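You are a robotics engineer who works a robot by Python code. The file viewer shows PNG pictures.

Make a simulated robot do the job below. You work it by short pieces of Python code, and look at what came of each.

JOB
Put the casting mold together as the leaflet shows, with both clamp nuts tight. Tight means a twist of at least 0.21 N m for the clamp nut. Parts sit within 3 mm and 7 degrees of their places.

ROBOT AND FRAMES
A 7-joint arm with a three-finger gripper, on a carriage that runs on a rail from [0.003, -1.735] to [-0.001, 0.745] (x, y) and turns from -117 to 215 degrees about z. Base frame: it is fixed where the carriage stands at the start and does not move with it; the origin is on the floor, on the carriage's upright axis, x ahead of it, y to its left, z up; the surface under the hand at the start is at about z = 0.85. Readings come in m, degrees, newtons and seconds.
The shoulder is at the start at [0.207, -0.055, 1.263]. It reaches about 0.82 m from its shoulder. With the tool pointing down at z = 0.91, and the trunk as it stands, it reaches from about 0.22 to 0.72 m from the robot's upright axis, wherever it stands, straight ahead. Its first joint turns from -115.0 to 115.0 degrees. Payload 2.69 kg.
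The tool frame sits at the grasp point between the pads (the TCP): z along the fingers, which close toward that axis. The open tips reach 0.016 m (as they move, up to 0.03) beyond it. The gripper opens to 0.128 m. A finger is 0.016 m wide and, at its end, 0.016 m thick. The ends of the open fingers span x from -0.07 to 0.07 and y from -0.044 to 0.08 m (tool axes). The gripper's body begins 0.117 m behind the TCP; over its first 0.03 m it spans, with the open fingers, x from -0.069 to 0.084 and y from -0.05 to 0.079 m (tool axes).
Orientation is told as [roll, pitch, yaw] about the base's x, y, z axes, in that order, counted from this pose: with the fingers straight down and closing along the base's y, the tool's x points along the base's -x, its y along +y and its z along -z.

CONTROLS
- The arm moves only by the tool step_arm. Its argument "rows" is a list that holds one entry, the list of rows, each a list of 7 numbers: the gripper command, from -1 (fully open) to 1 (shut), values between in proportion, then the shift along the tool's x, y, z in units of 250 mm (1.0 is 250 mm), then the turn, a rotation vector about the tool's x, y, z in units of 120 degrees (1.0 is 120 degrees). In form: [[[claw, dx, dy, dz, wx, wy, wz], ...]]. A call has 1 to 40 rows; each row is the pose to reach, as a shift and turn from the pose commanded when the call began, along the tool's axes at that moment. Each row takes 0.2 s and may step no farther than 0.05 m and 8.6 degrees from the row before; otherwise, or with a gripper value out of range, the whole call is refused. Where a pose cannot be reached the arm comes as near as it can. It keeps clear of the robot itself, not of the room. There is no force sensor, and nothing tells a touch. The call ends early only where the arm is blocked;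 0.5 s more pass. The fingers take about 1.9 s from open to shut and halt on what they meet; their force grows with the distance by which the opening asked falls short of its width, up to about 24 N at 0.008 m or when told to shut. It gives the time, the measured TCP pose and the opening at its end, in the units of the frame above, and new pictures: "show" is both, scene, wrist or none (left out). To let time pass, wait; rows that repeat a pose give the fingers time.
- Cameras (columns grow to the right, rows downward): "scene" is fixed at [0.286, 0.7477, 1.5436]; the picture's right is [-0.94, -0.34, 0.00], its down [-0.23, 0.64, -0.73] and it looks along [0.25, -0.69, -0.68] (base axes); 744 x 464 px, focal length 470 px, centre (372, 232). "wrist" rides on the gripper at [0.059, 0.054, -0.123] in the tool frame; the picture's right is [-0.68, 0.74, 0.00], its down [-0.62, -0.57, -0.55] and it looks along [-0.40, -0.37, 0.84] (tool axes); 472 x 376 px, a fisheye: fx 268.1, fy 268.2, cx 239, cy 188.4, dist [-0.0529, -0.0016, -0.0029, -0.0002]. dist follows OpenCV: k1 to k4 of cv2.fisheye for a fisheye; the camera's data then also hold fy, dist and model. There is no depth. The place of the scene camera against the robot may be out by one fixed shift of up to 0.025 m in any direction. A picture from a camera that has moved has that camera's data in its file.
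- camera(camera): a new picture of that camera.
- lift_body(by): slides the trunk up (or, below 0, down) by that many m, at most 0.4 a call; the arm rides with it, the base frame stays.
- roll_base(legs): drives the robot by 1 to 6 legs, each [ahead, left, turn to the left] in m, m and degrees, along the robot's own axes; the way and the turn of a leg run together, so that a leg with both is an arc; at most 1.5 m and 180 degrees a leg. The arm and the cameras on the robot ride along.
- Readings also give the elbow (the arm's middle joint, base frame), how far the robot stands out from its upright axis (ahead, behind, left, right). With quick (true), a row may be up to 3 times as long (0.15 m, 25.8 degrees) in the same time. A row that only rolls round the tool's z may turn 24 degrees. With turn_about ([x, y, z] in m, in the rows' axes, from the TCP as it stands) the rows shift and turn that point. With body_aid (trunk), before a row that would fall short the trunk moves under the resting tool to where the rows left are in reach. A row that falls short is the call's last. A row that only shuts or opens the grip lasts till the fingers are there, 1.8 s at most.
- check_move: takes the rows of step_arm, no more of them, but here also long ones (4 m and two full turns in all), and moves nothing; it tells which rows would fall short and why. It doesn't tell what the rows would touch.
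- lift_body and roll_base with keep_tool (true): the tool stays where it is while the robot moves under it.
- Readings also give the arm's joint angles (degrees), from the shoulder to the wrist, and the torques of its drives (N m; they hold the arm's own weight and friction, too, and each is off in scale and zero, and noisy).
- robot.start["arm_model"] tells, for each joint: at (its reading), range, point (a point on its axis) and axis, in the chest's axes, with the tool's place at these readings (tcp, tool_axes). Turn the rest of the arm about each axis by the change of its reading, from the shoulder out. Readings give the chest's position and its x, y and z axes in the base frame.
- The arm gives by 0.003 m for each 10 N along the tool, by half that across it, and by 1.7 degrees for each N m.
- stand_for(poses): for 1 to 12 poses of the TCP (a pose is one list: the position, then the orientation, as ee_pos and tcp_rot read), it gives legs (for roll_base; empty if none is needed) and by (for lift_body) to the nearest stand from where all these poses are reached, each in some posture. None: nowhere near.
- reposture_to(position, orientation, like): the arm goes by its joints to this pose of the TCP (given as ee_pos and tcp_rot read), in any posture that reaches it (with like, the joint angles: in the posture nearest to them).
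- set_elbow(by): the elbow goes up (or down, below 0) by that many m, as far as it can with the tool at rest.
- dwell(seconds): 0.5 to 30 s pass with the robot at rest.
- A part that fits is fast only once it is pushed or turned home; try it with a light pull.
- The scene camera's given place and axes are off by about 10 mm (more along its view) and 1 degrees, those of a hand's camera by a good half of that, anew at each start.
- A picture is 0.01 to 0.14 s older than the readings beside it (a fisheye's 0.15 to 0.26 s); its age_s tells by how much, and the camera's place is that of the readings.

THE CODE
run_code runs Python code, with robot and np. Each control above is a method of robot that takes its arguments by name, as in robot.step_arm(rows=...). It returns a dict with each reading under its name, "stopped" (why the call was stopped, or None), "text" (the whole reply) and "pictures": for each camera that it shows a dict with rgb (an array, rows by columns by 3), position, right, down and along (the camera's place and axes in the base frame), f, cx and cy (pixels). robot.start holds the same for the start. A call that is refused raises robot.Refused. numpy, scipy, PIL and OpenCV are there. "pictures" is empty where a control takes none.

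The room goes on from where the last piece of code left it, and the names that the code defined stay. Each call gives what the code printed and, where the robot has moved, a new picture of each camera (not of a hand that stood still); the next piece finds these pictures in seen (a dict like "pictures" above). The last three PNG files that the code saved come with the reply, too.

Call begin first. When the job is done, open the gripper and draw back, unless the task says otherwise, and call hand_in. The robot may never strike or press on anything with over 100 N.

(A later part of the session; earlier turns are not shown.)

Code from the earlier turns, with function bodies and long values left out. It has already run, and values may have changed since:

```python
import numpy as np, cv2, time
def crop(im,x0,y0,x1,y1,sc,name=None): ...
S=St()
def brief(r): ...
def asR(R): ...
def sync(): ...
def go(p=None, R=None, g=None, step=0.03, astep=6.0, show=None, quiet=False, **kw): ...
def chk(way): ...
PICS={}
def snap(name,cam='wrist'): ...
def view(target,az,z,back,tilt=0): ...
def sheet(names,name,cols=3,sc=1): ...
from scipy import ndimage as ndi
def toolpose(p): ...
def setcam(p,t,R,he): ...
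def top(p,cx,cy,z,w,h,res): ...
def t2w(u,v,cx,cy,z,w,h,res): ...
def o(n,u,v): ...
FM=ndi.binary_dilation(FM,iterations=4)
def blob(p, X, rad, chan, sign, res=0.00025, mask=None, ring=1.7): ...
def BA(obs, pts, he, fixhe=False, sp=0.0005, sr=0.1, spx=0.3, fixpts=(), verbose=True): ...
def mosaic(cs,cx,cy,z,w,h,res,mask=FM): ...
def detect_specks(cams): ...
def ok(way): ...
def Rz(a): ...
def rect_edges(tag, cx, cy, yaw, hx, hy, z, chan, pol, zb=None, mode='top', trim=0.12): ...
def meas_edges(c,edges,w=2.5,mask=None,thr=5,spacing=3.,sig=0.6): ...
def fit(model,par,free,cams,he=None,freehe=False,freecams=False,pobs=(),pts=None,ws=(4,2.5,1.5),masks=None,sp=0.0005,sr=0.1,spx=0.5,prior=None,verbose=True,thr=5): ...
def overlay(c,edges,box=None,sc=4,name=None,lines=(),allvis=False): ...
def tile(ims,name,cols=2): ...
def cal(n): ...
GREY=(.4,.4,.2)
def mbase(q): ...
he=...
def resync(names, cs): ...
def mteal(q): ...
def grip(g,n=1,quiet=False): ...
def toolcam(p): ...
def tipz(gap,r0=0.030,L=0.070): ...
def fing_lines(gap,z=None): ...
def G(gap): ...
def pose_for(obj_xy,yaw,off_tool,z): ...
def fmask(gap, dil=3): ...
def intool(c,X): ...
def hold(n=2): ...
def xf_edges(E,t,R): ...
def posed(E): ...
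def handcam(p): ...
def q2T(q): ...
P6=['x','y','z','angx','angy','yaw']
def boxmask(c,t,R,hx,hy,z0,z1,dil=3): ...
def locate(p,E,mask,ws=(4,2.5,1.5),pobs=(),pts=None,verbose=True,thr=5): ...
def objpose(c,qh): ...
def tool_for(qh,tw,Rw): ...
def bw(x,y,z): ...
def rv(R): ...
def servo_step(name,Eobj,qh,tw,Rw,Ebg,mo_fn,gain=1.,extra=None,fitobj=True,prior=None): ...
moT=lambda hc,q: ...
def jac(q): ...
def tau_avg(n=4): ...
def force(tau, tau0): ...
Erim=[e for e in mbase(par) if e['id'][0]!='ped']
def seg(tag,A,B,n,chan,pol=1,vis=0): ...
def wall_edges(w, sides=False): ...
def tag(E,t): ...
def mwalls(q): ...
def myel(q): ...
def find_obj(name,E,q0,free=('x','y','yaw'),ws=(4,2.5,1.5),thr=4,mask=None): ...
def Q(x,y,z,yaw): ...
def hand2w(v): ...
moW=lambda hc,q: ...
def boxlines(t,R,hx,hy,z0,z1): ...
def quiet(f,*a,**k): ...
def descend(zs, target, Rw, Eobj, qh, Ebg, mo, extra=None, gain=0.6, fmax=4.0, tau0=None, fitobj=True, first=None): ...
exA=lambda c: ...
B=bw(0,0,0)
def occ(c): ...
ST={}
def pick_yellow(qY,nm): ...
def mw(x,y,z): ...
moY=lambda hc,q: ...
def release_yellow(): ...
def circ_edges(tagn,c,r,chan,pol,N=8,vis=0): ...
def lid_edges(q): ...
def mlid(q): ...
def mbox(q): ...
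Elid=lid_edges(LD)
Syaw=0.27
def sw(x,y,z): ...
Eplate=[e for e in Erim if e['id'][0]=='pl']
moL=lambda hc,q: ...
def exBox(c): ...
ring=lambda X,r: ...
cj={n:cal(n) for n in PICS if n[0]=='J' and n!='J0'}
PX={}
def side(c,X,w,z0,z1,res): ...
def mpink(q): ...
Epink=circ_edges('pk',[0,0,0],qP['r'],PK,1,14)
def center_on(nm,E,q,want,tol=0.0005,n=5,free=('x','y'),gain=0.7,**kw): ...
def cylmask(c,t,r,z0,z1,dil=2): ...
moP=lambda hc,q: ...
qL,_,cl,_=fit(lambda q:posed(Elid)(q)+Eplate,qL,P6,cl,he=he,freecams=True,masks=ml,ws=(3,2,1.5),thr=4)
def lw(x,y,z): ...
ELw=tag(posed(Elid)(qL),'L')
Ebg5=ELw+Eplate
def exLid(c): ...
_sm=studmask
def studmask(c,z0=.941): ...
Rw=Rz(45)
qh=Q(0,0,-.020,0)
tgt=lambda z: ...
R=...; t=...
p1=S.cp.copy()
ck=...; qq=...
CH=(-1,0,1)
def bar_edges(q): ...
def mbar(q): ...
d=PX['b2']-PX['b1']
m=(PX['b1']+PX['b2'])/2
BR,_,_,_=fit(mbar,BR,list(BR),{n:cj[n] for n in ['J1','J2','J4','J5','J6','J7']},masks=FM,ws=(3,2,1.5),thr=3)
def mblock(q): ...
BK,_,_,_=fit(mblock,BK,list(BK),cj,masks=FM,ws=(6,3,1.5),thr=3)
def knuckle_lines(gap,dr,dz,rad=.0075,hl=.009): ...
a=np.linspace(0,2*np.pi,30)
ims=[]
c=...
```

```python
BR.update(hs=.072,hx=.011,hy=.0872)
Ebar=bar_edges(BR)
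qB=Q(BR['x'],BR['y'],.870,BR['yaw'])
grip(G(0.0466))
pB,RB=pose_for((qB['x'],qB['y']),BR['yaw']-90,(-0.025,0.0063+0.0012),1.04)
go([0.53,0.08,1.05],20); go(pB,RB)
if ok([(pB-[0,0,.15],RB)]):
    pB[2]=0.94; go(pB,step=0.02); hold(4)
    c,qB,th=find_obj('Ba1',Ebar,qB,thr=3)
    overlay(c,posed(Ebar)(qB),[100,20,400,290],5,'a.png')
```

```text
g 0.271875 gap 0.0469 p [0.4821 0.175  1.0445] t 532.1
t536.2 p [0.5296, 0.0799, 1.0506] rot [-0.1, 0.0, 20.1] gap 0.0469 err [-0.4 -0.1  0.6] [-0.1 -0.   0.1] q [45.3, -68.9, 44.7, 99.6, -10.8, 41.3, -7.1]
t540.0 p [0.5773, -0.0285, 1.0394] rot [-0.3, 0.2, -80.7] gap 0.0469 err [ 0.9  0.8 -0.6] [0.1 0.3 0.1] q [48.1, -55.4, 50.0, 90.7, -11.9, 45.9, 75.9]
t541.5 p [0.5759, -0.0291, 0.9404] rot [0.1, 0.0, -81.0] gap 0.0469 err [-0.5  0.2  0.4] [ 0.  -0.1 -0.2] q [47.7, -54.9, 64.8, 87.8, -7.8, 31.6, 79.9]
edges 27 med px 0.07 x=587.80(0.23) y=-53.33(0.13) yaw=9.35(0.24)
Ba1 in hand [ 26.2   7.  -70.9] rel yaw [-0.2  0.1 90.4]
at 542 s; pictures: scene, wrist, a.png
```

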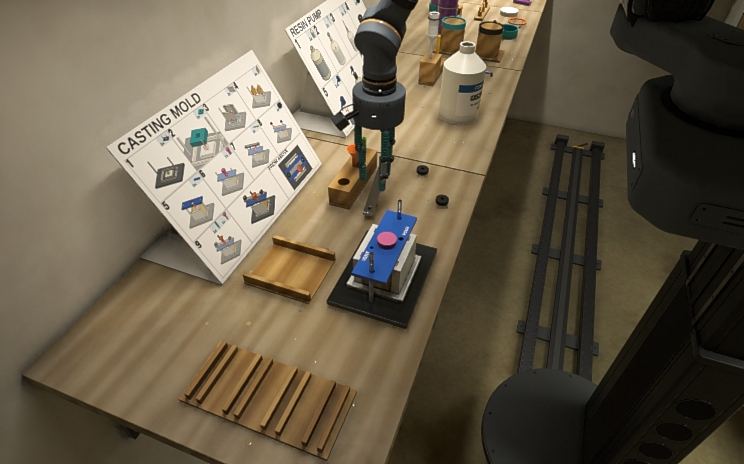

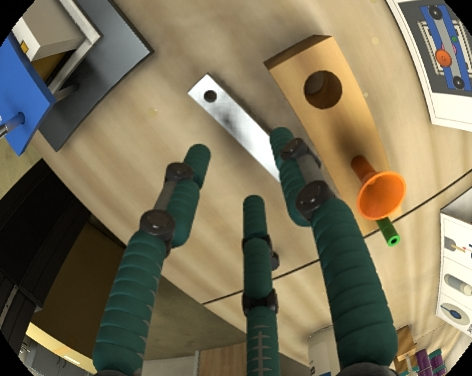

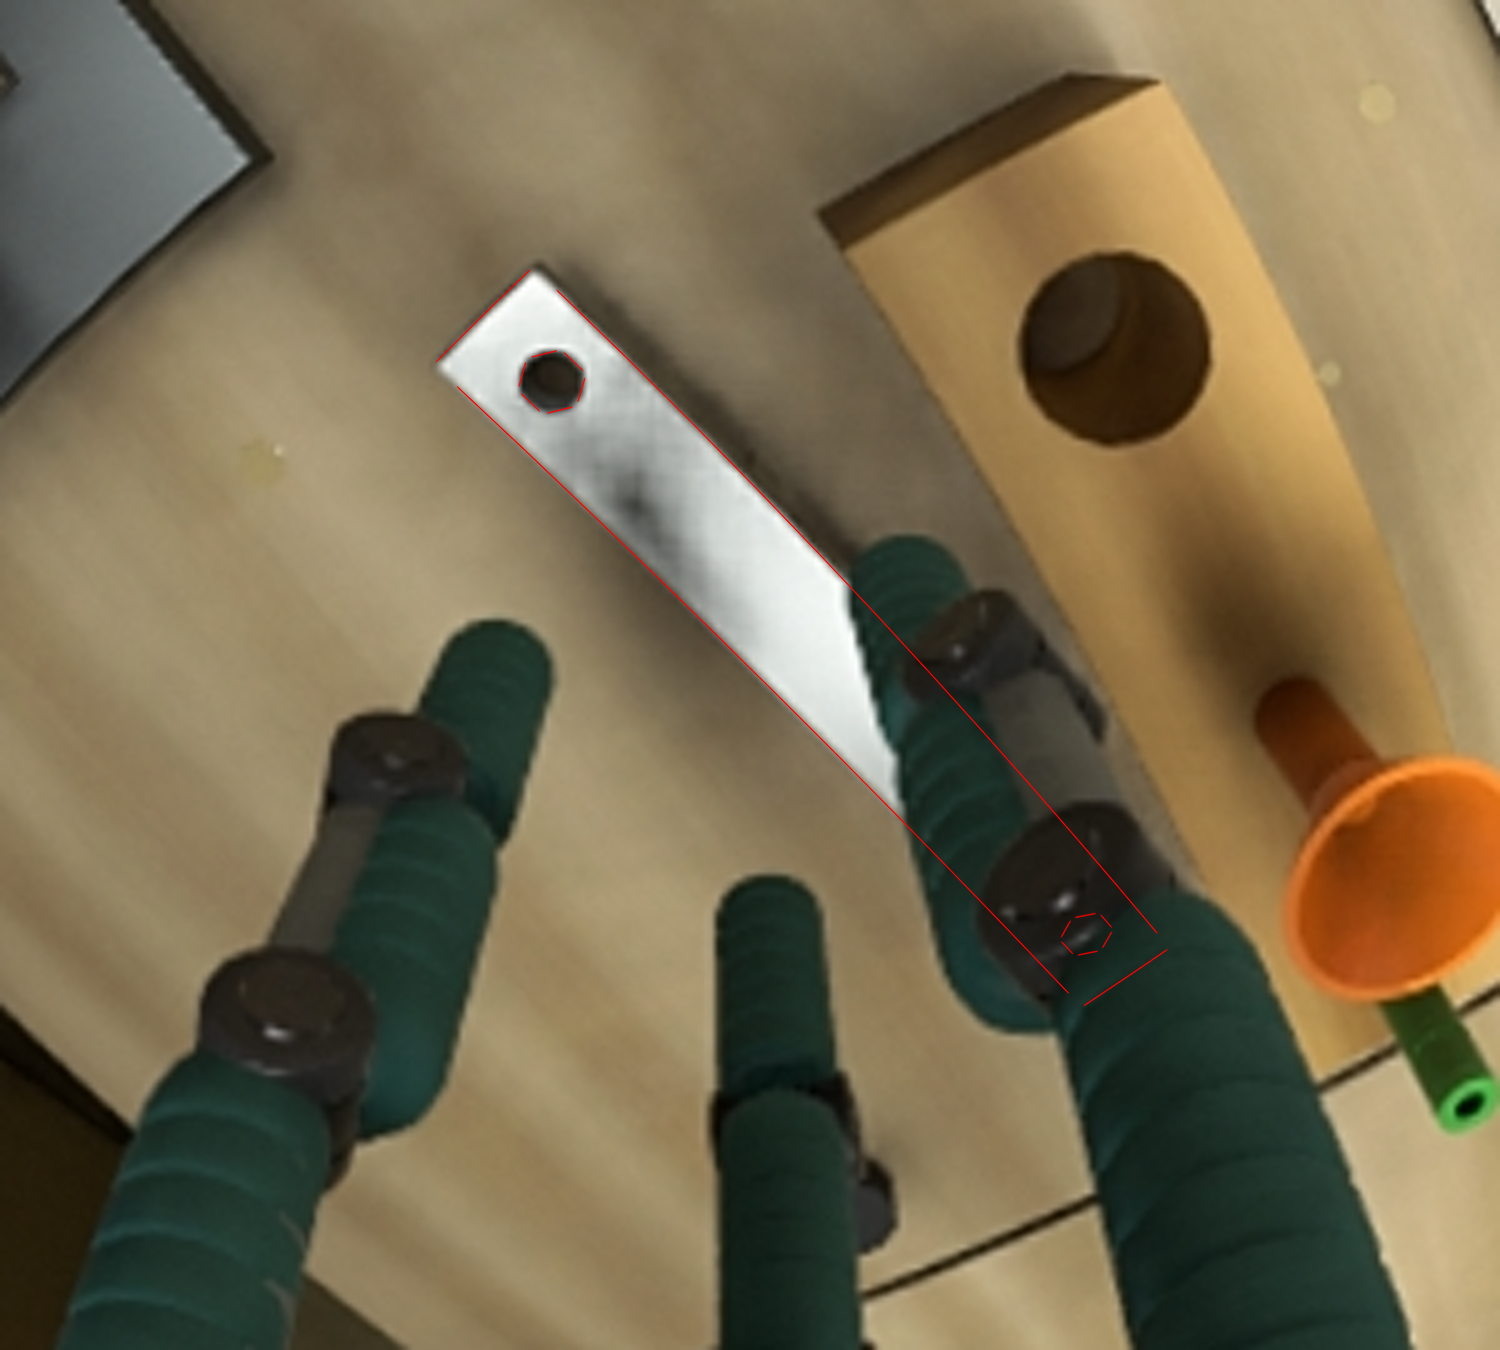

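```python
BR.update(hx=.0108)
def bar_edges2(q):
    E=rect_edges('bar',0,0,0,q['hx'],q['hy'],0,(0,0,1),1,trim=.06)
    for s_ in (1,-1): E+=circ_edges(('h',s_),[0,s_*q['hs'],0],q['hr'],GREY,-1,8)
    return E
tau0=tau_avg(2)
for z in (0.915,0.903,0.897,0.892):
    p1=S.cp.copy(); p1[2]=z; go(p1,step=0.005); F=force(tau_avg(2),tau0); print(F.round(1))
    assert np.linalg.norm(F[:3])<4
snap('Ba2'); cb={n:cal(n) for n in ['Ba1','Ba2']}
for n in ['J2','J4','J5']: cb[n]=cj[n]
mb={n:(fmask(.0469) if n[0]=='B' else FM) for n in cb}
BR2,_,cb,_=fit(lambda q:xf_edges(bar_edges2(q),np.array([q['x'],q['y'],q['z']]),Rz(q['yaw'])),BR,['x','y','z','yaw','hx','hy','hr','hs'],cb,he=he,freecams=True,masks=mb,ws=(3,2,1.5),thr=5)
Ebar=bar_edges2(BR2); qB=Q(BR2['x'],BR2['y'],BR2['z'],BR2['yaw'])
c,qB,th=find_obj('Ba3',Ebar,qB,free=('x','y','z','yaw'))
overlay(c,posed(Ebar)(qB),[130,40,360,240],5,'a.png')
```

```text
t544.4 p [0.5755, -0.0295, 0.9157] rot [0.2, 0.0, -81.0] gap 0.0469 err [-0.9 -0.2  0.7] [ 0.  -0.2 -0.2] q [47.0, -54.0, 68.9, 85.7, -7.2, 29.1, 80.3]
[ 0.1  0.1 -0.3  0.   0.1  0. ]
t545.9 p [0.5774, -0.028, 0.9042] rot [0.2, 0.0, -81.0] gap 0.0469 err [1.  1.3 1.2] [ 0.  -0.2 -0.2] q [46.4, -53.4, 71.0, 84.5, -6.9, 28.2, 80.5]
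[ 0.3  0.1 -0.6 -0.   0.1  0. ]
t547.3 p [0.576, -0.0291, 0.8974] rot [0.1, 0.0, -81.0] gap 0.0469 err [-0.4  0.2  0.4] [ 0.  -0.1 -0.2] q [46.3, -53.2, 72.0, 84.0, -6.8, 27.6, 80.6]
[ 0.5  0.1 -0.6  0.   0.1  0. ]
t548.5 p [0.5772, -0.028, 0.8918] rot [0.2, 0.0, -81.0] gap 0.0469 err [ 0.8  1.3 -0.2] [ 0.  -0.2 -0.2] q [46.0, -52.9, 72.9, 83.3, -6.7, 27.3, 80.8]
[ 0.6  0.1 -1.  -0.   0.1 -0. ]
edges 174 med px 0.09 x=587.62(0.26) y=-53.11(0.31) z=870.97(0.86) yaw=9.41(0.08) hx=10.70(0.06) hy=86.55(0.28) hr=5.03(0.09) hs=71.94(0.26)
pose rms [0.46 0.34 0.06 0.02 0.04 0.02]
edges 30 med px 0.07 x=587.78(0.46) y=-53.68(0.16) z=871.26(1.14) yaw=9.67(0.19)
Ba3 in hand [ 26.5   6.  -21.6] rel yaw [-0.2  0.2 90.7]
at 549 s; pictures: scene, wrist, a.png
```

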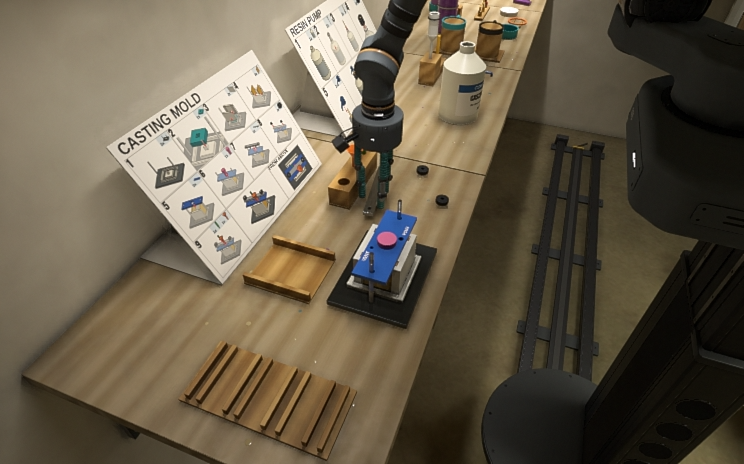

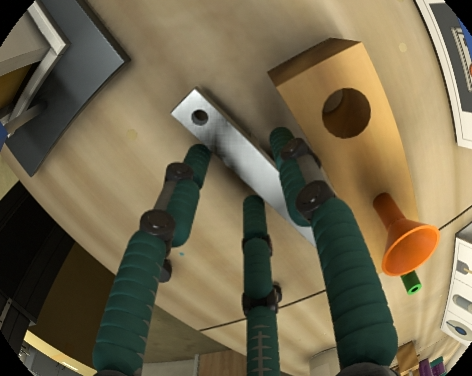

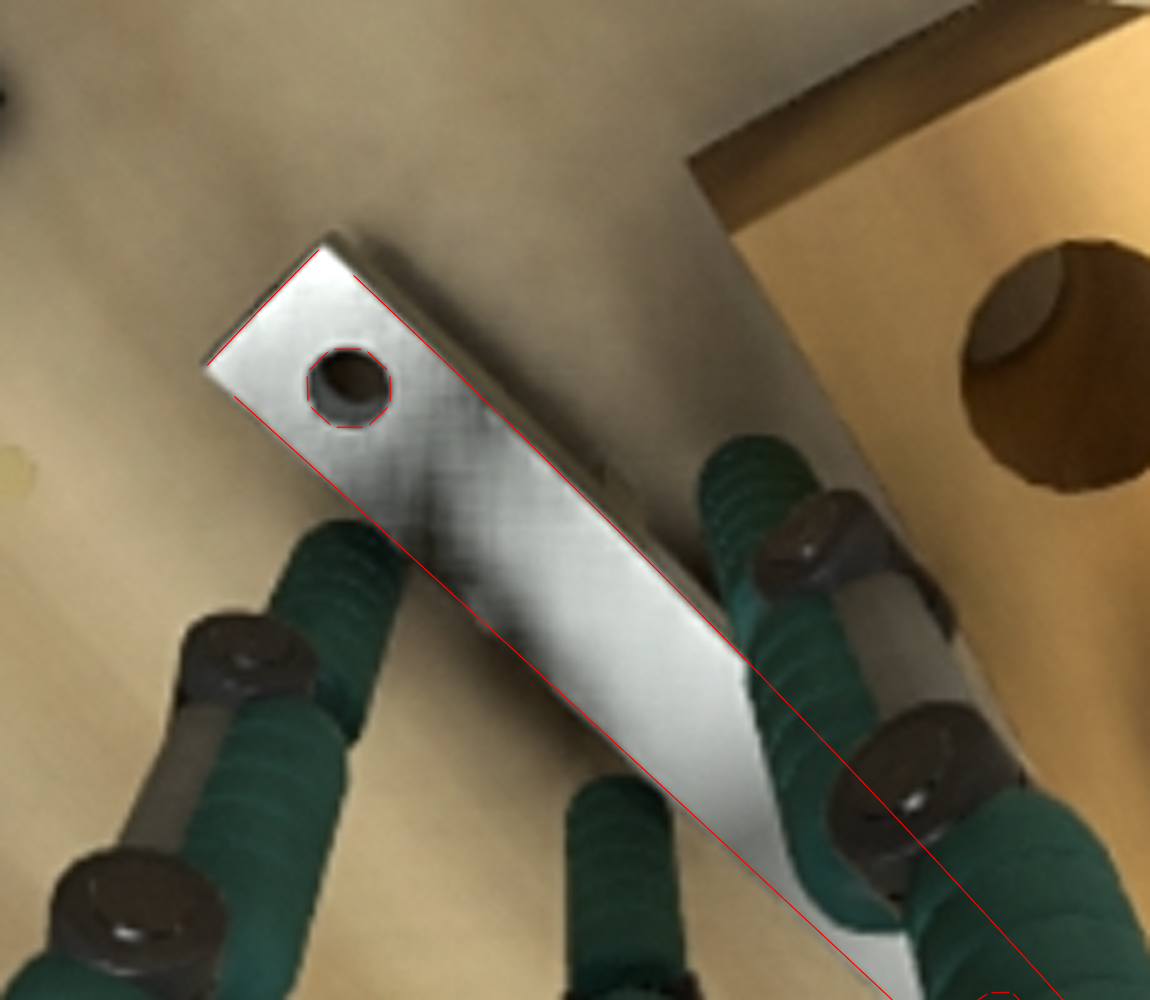

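```python
go(None,Rz(0.4)@S.cR); hold()
tau0=tau_avg(2)
for gp in (0.040,0.036,0.032,0.024): grip(G(gp))
print(force(tau_avg(2),tau0).round(2))
p1=S.cp.copy(); p1[2]=0.91; go(p1,step=0.004); print(force(tau_avg(2),tau0).round(2)); p1[2]=0.95; go(p1,step=0.01); hold()
p=snap('Ba4'); hc=handcam(p); mk=fmask(S.gap,2)
qh=Q(th[0],.0063,th[2],90)
qh,_,_,_=fit(posed(Ebar),qh,P6,{'a':hc},masks=mk,ws=(4,2.5,1.5),prior={'angx':(0,.7),'angy':(0,.7),'z':(-.0215,.0006)},thr=4)
overlay(hc,posed(Ebar)(qh),[130,40,360,280],5,'a.png')
```

```text
t549.5 p [0.578, -0.0283, 0.8932] rot [0.2, 0.2, -80.4] gap 0.0469 err [1.6 1.  1.2] [ 0.2 -0.2 -0. ] q [46.0, -52.9, 72.8, 83.4, -6.7, 27.2, 80.2]
g 0.375 gap 0.0399 p [ 0.5779 -0.0283  0.8932] t 551.1
g 0.4375 gap 0.0362 p [ 0.578  -0.0283  0.8932] t 551.7
g 0.5 gap 0.0348 p [ 0.5779 -0.0283  0.8933] t 552.3
g 0.625 gap 0.0343 p [ 0.578  -0.0283  0.8932] t 552.9
[ 0.15 -0.08 -0.3  -0.02  0.01  0.01]
t554.9 p [0.5772, -0.0287, 0.9097] rot [0.2, 0.2, -80.4] gap 0.0343 err [ 0.8  0.6 -0.3] [ 0.2 -0.2 -0. ] q [46.6, -53.4, 69.8, 85.5, -6.9, 28.5, 79.8]
[-0.4   0.08 -0.5  -0.04 -0.08  0.01]
t556.7 p [0.5762, -0.0291, 0.9496] rot [0.1, 0.2, -80.4] gap 0.0343 err [-0.2  0.2 -0.4] [ 0.2 -0.1 -0. ] q [47.1, -54.1, 62.9, 89.3, -7.9, 32.1, 79.0]
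edges 24 med px 0.13 x=26.15(0.10) y=6.05(0.60) z=-21.58(0.57) angx=-0.21(0.61) angy=-0.08(0.68) yaw=89.91(0.54)
at 557 s; pictures: scene, wrist, a.png
```

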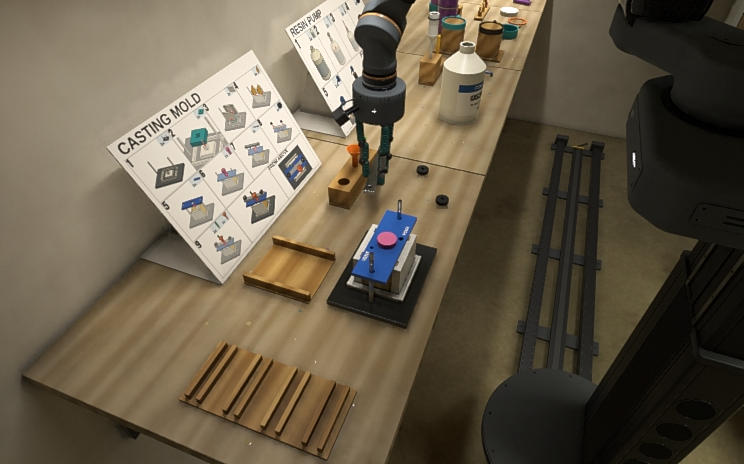

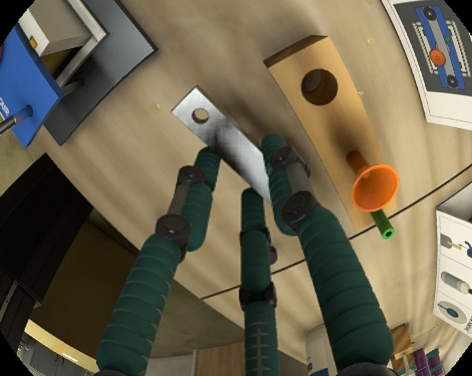

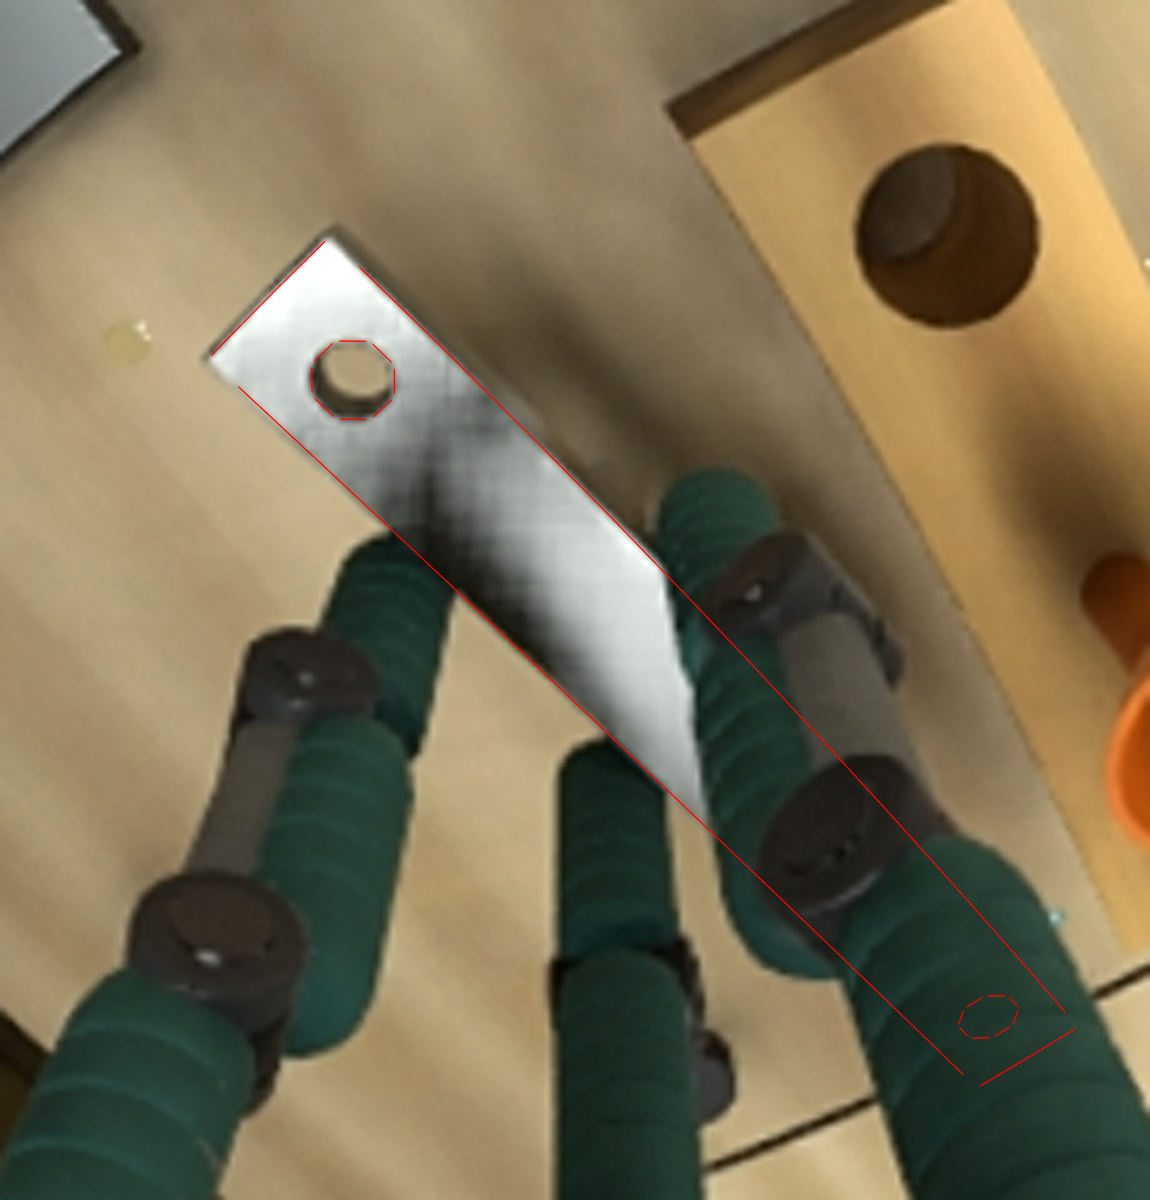

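```python
qh.update(y=.0062,yaw=90.,angx=0,angy=0)
qL.update(x=qq['x'],y=qq['y'],z=.9415,yaw=.2)
Ebg5=[e for e in tag(posed(Elid)(qL),'L') if e['id'][1][0]!='ctr']+Eplate+[e for e in Erim if e['id'][0]=='rout']
p1=S.cp.copy(); p1[2]=1.06; go(p1)
Rw=Rz(Syaw)
pt,Rt=tool_for(qh,sw(0,0,1.035),Rw); go(pt,Rt,step=0.02)
pt,Rt=tool_for(qh,sw(0,0,1.008),Rw); go(pt,Rt,step=0.008); hold()
moB=lambda hc,q: boxmask(hc,*q2T(q),.011,.0875,-.009,0,2)|boxmask(hc,*q2T(q),.011,.04,-.021,0,2)
def exB2(c):
    lidtop=boxmask(c,lw(0,0,.9415),Rz(qL['yaw']),.0305,.0875,-.0001,0,0)
    return (exBox(c)&~ndi.binary_dilation(lidtop,iterations=4))|cylmask(c,lw(0,0,.953),.017,-.011,0)
tgt=lambda z: sw(0,0,z)
c,q2,t,R=descend([1.005,1.002,1.000,.998],tgt,Rw,Ebar,qh,Ebg5,moB,extra=exB2,gain=0.5,fmax=2.2,fitobj=False)
overlay(c,Ebg5+xf_edges(Ebar,t,R),[110,0,400,280],5,'a.png',lines=[ring(ST[1],.0037),ring(ST[-1],.0037)])
```

```text
t558.5 p [0.5765, -0.0306, 1.0596] rot [0.1, 0.2, -80.4] gap 0.0343 err [ 0.1 -1.3 -0.4] [ 0.2 -0.1 -0. ] q [46.0, -52.5, 45.3, 93.2, -12.4, 48.2, 74.2]
t561.6 p [0.4747, 0.202, 1.0574] rot [0.2, 0.1, -89.5] gap 0.0343 err [-1.6  0.5  0.8] [ 0.1 -0.2  0.2] q [31.5, -73.1, 40.1, 104.7, -10.6, 40.6, 120.7]
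t562.8 p [0.4772, 0.2031, 1.0287] rot [0.2, 0.1, -89.5] gap 0.0343 err [ 0.9  1.6 -0.9] [ 0.1 -0.2  0.2] q [31.8, -73.3, 44.6, 104.3, -9.2, 35.8, 121.7]
z1.0050 err [ 0.6  1.7 -0.9] rot [-0.  -0.1  0.2] F [0. 0. 0.] lag -0.6 inhand [np.float64(26.1), 6.2, np.float64(-21.6)] 90.0
z1.0020 err [ 0.1  0.5 -0.4] rot [ 0.  -0.1  0.2] F [-0.   0.1  0.8] lag -0.2 inhand [np.float64(26.1), 6.2, np.float64(-21.6)] 90.0
z1.0000 err [0.1 0.5 0.5] rot [ 0.  -0.1  0.2] F [ 0.1  0.2 -0.1] lag 2.0 inhand [np.float64(26.1), 6.2, np.float64(-21.6)] 90.0
z0.9980 err [0.2 0.5 0.1] rot [ 0.  -0.1  0.2] F [0.3 0.3 0.3] lag -0.1 inhand [np.float64(26.1), 6.2, np.float64(-21.6)] 90.0
at 568 s; pictures: scene, wrist, a.png
```

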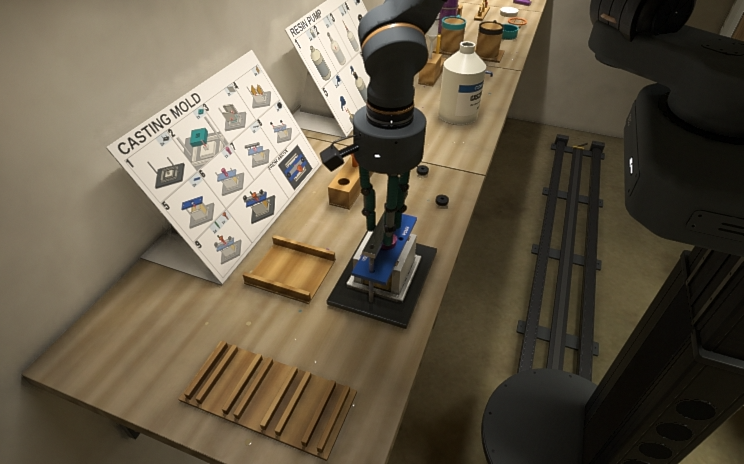

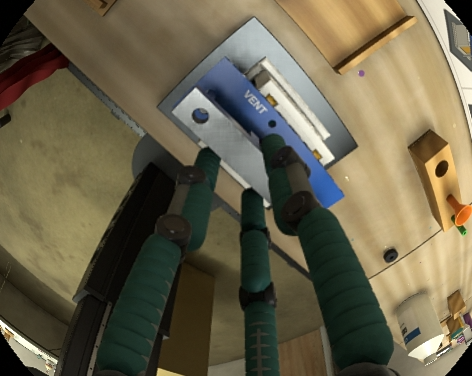

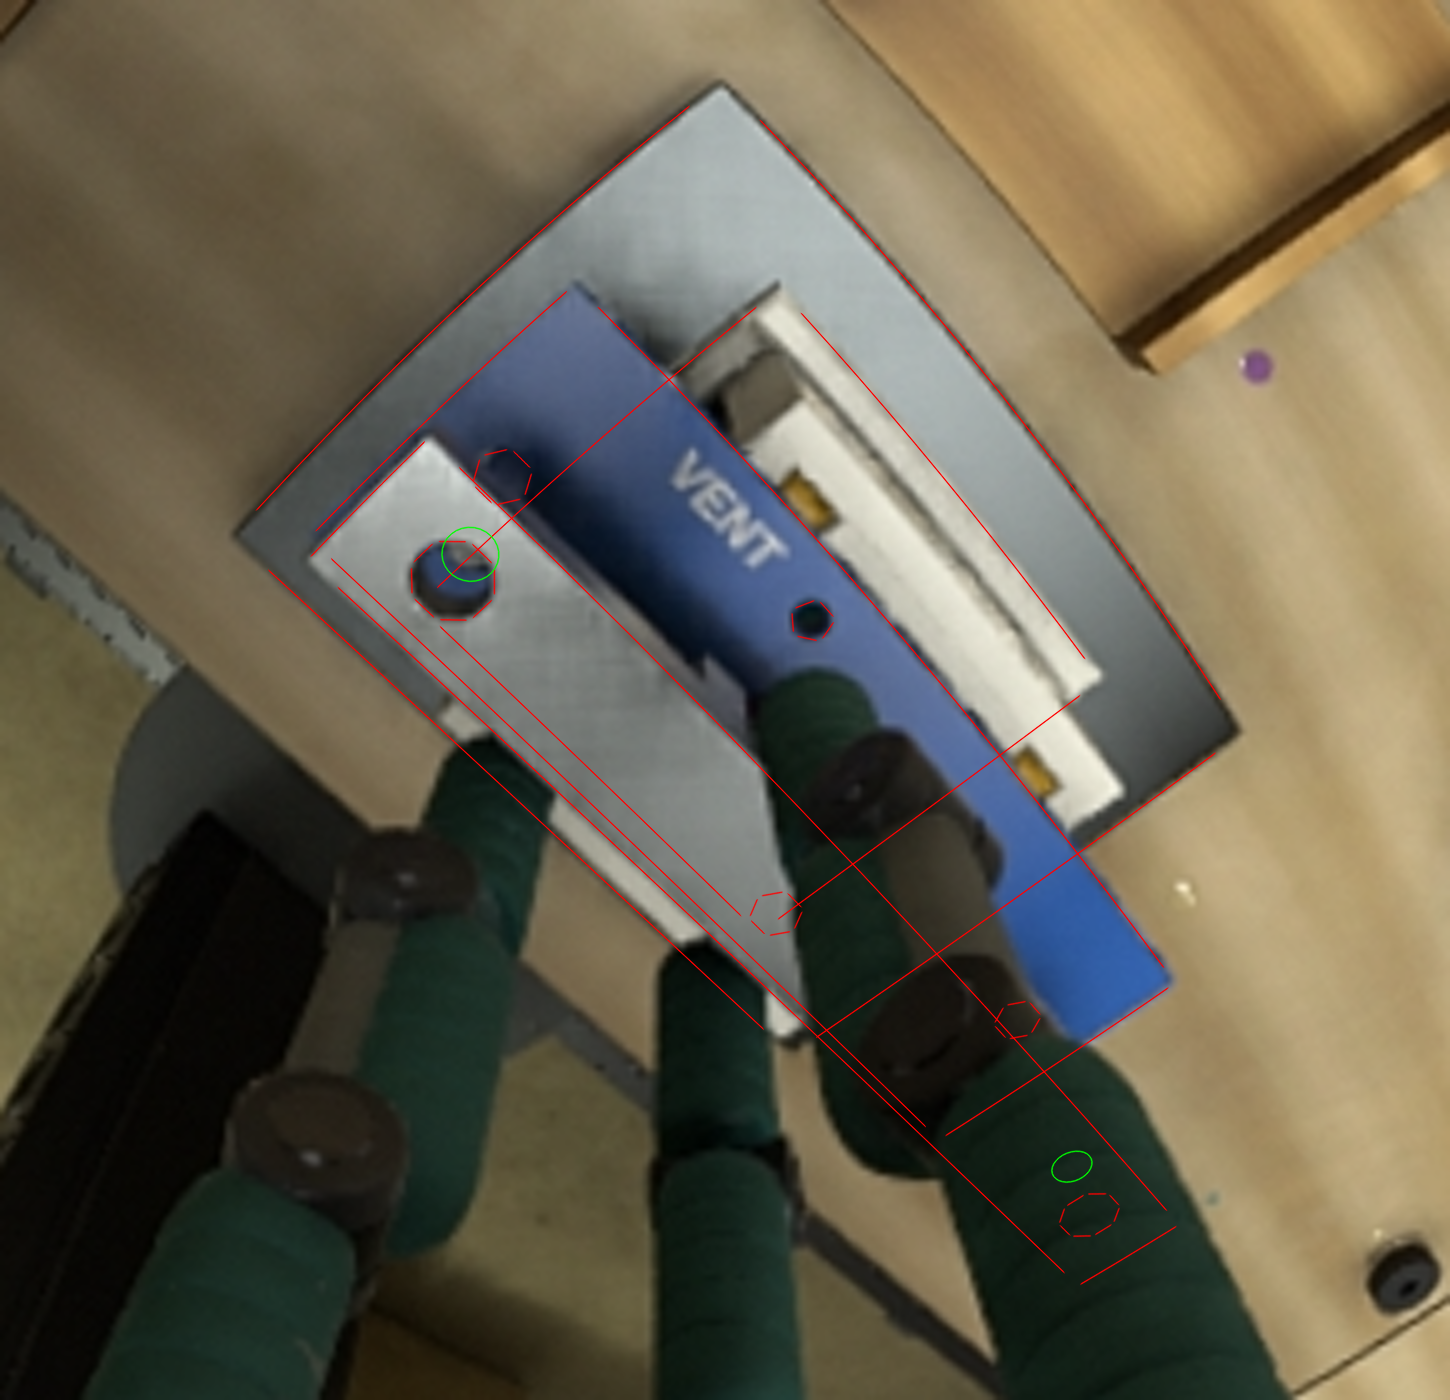

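```python
c,q2,t,R=descend([.9965,.995,.9935,.992,.9905,.988,.985],tgt,Rw,Ebar,qh,Ebg5,moB,extra=exB2,gain=0.4,fmax=2.2,fitobj=False,first=descend.e,tau0=descend.tau0)
overlay(c,xf_edges(Ebar,t,R),[150,60,300,200],7,'a.png',lines=[ring(ST[1],.0037),ring(ST[-1],.0037)])
crop(snap('sc','scene')['rgb'],330,180,440,310,8,'b.png')
```

```text
z0.9965 err [-0.7  0.3 -0.5] rot [-0.  -0.1  0.2] F [-0.   0.2 -0.1] lag -0.9 inhand [np.float64(26.1), 6.2, np.float64(-21.6)] 90.0
z0.9950 err [-0.2 -0.9 -0.2] rot [ 0.  -0.1  0.2] F [ 0.1  0.2 -0.1] lag 1.2 inhand [np.float64(26.1), 6.2, np.float64(-21.6)] 90.0
z0.9935 err [-0.4 -0.4 -0.7] rot [-0.  -0.1  0.2] F [0.  0.3 0.3] lag -0.3 inhand [np.float64(26.1), 6.2, np.float64(-21.6)] 90.0
z0.9920 err [ 0.6  0.1 -0.3] rot [ 0.  -0.1  0.2] F [0.2 0.4 0.1] lag 0.5 inhand [np.float64(26.1), 6.2, np.float64(-21.6)] 90.0
z0.9905 err [ 0.6 -0.2 -0.5] rot [ 0.  -0.1  0.2] F [ 0.3  0.4 -0. ] lag -0.4 inhand [np.float64(26.1), 6.2, np.float64(-21.6)] 90.0
z0.9880 err [-0.5  0.7 -0.1] rot [-0.  -0.1  0.2] F [0.6 0.3 0.1] lag 0.3 inhand [np.float64(26.1), 6.2, np.float64(-21.6)] 90.0
z0.9850 err [-0.4  0.5 -0.7] rot [ 0.  -0.1  0.2] F [ 0.3  0.5 -0.5] lag 0.3 inhand [np.float64(26.1), 6.2, np.float64(-21.6)] 90.0
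at 576 s; pictures: scene, wrist, a.png, b.png
```

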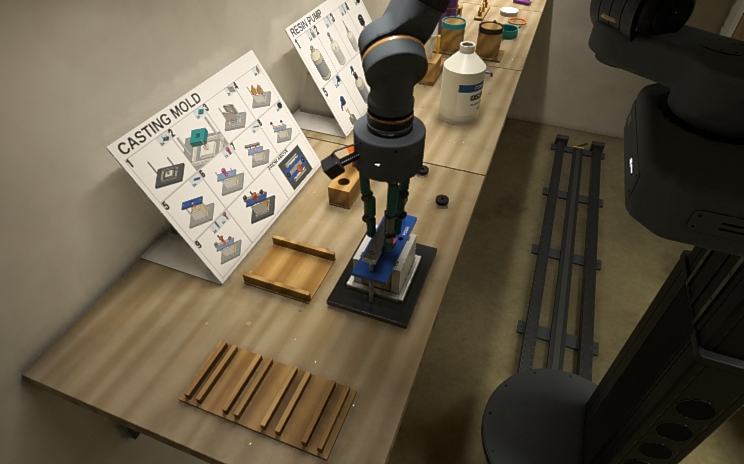

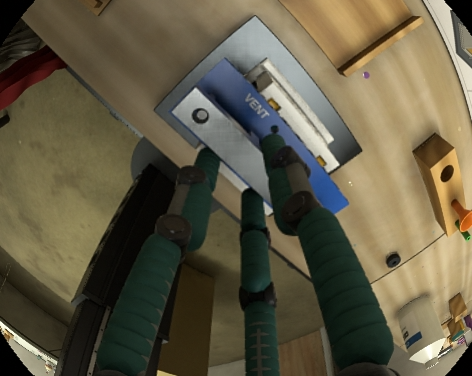

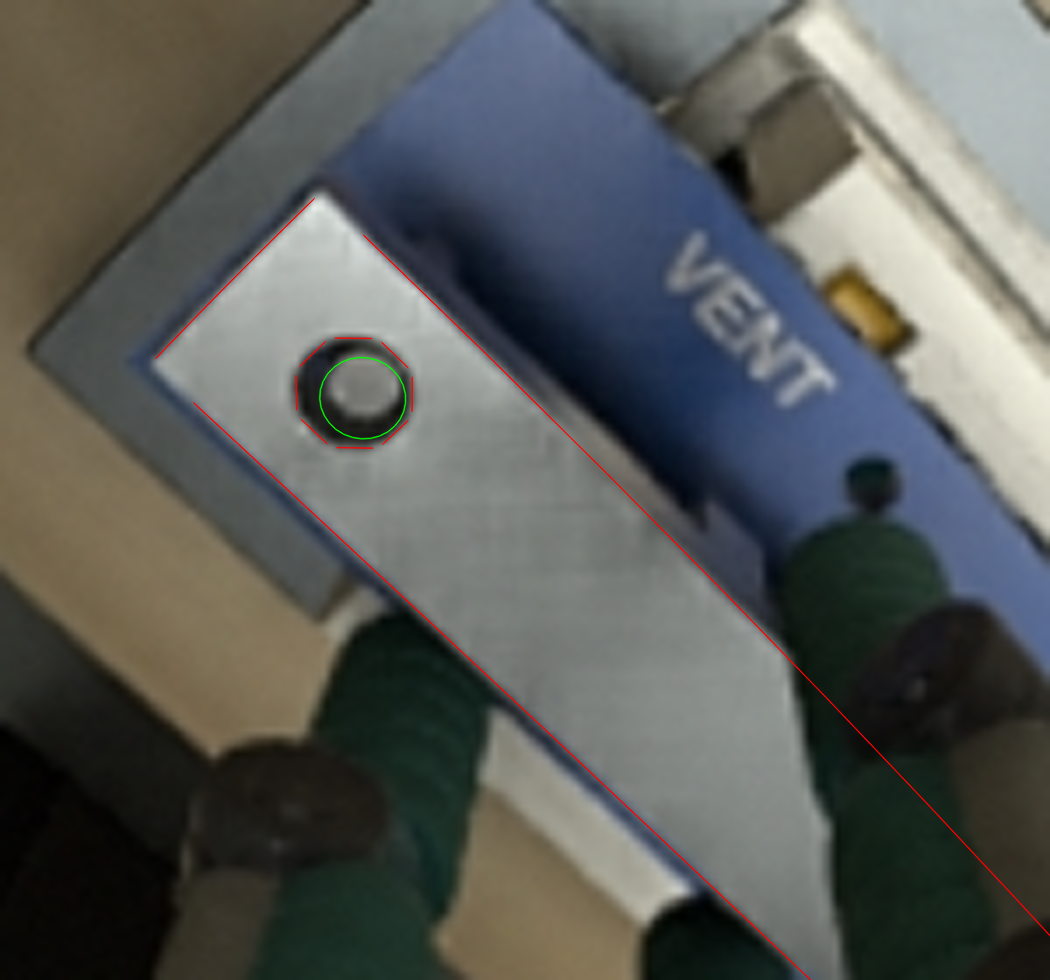

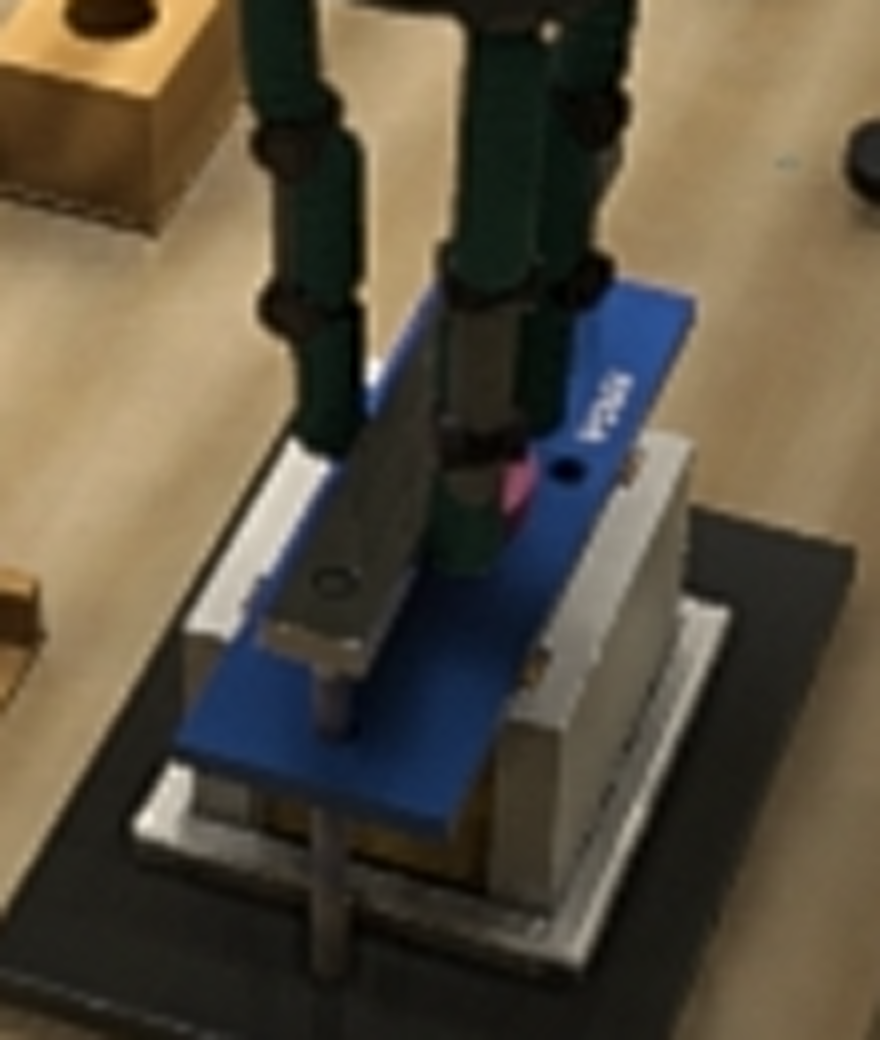

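```python
c,q2,t,R=descend([.980,.975,.970,.967,.965,.9635,.962,.9605,.959,.9575],tgt,Rw,Ebar,qh,Ebg5,moB,extra=exB2,gain=0.3,fmax=4,fitobj=False,first=descend.e,tau0=descend.tau0)
overlay(c,Ebg5+xf_edges(Ebar,t,R),[110,0,400,280],5,'a.png',lines=[ring(ST[1],.0037),ring(ST[-1],.0037)])
```

```text
z0.9800 err [-0.5  0.4 -1.2] rot [-0.  -0.1  0.2] F [ 0.4  0.5 -0.3] lag -1.7 inhand [np.float64(26.1), 6.2, np.float64(-21.6)] 90.0
z0.9750 err [ 0.1 -0.6 -0.5] rot [-0.  -0.1  0.3] F [ 0.8  0.7 -0.3] lag 0.9 inhand [np.float64(26.1), 6.2, np.float64(-21.6)] 90.0
z0.9700 err [ 0.5  0.1 -0.6] rot [-0.  -0.1  0.2] F [ 0.4  0.6 -0.3] lag -0.3 inhand [np.float64(26.1), 6.2, np.float64(-21.6)] 90.0
z0.9670 err [ 0.5 -0.  -1.6] rot [ 0.1 -0.1  0.1] F [ 0.3  0.5 -0.4] lag -0.5 inhand [np.float64(26.1), 6.2, np.float64(-21.6)] 90.0
z0.9650 err [ 0.4  0.2 -0.8] rot [-0.  -0.1  0.1] F [ 0.4  0.7 -0.5] lag 0.0 inhand [np.float64(26.1), 6.2, np.float64(-21.6)] 90.0
z0.9635 err [-0.4 -0.2 -0.7] rot [-0.  -0.1  0.2] F [ 0.5  0.6 -0.7] lag 0.3 inhand [np.float64(26.1), 6.2, np.float64(-21.6)] 90.0
z0.9620 err [-0.3 -0.2  0.2] rot [-0.  -0.1  0.2] F [0.4 0.9 1. ] lag 1.2 inhand [np.float64(26.1), 6.2, np.float64(-21.6)] 90.0
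z0.9605 err [-0.4 -0.2  1.7] rot [-0.  -0.2  0.2] F [0.8 0.3 5. ] lag 2.6 inhand [np.float64(26.1), 6.2, np.float64(-21.6)] 90.0
contact
at 585 s; pictures: scene, wrist, a.png
```

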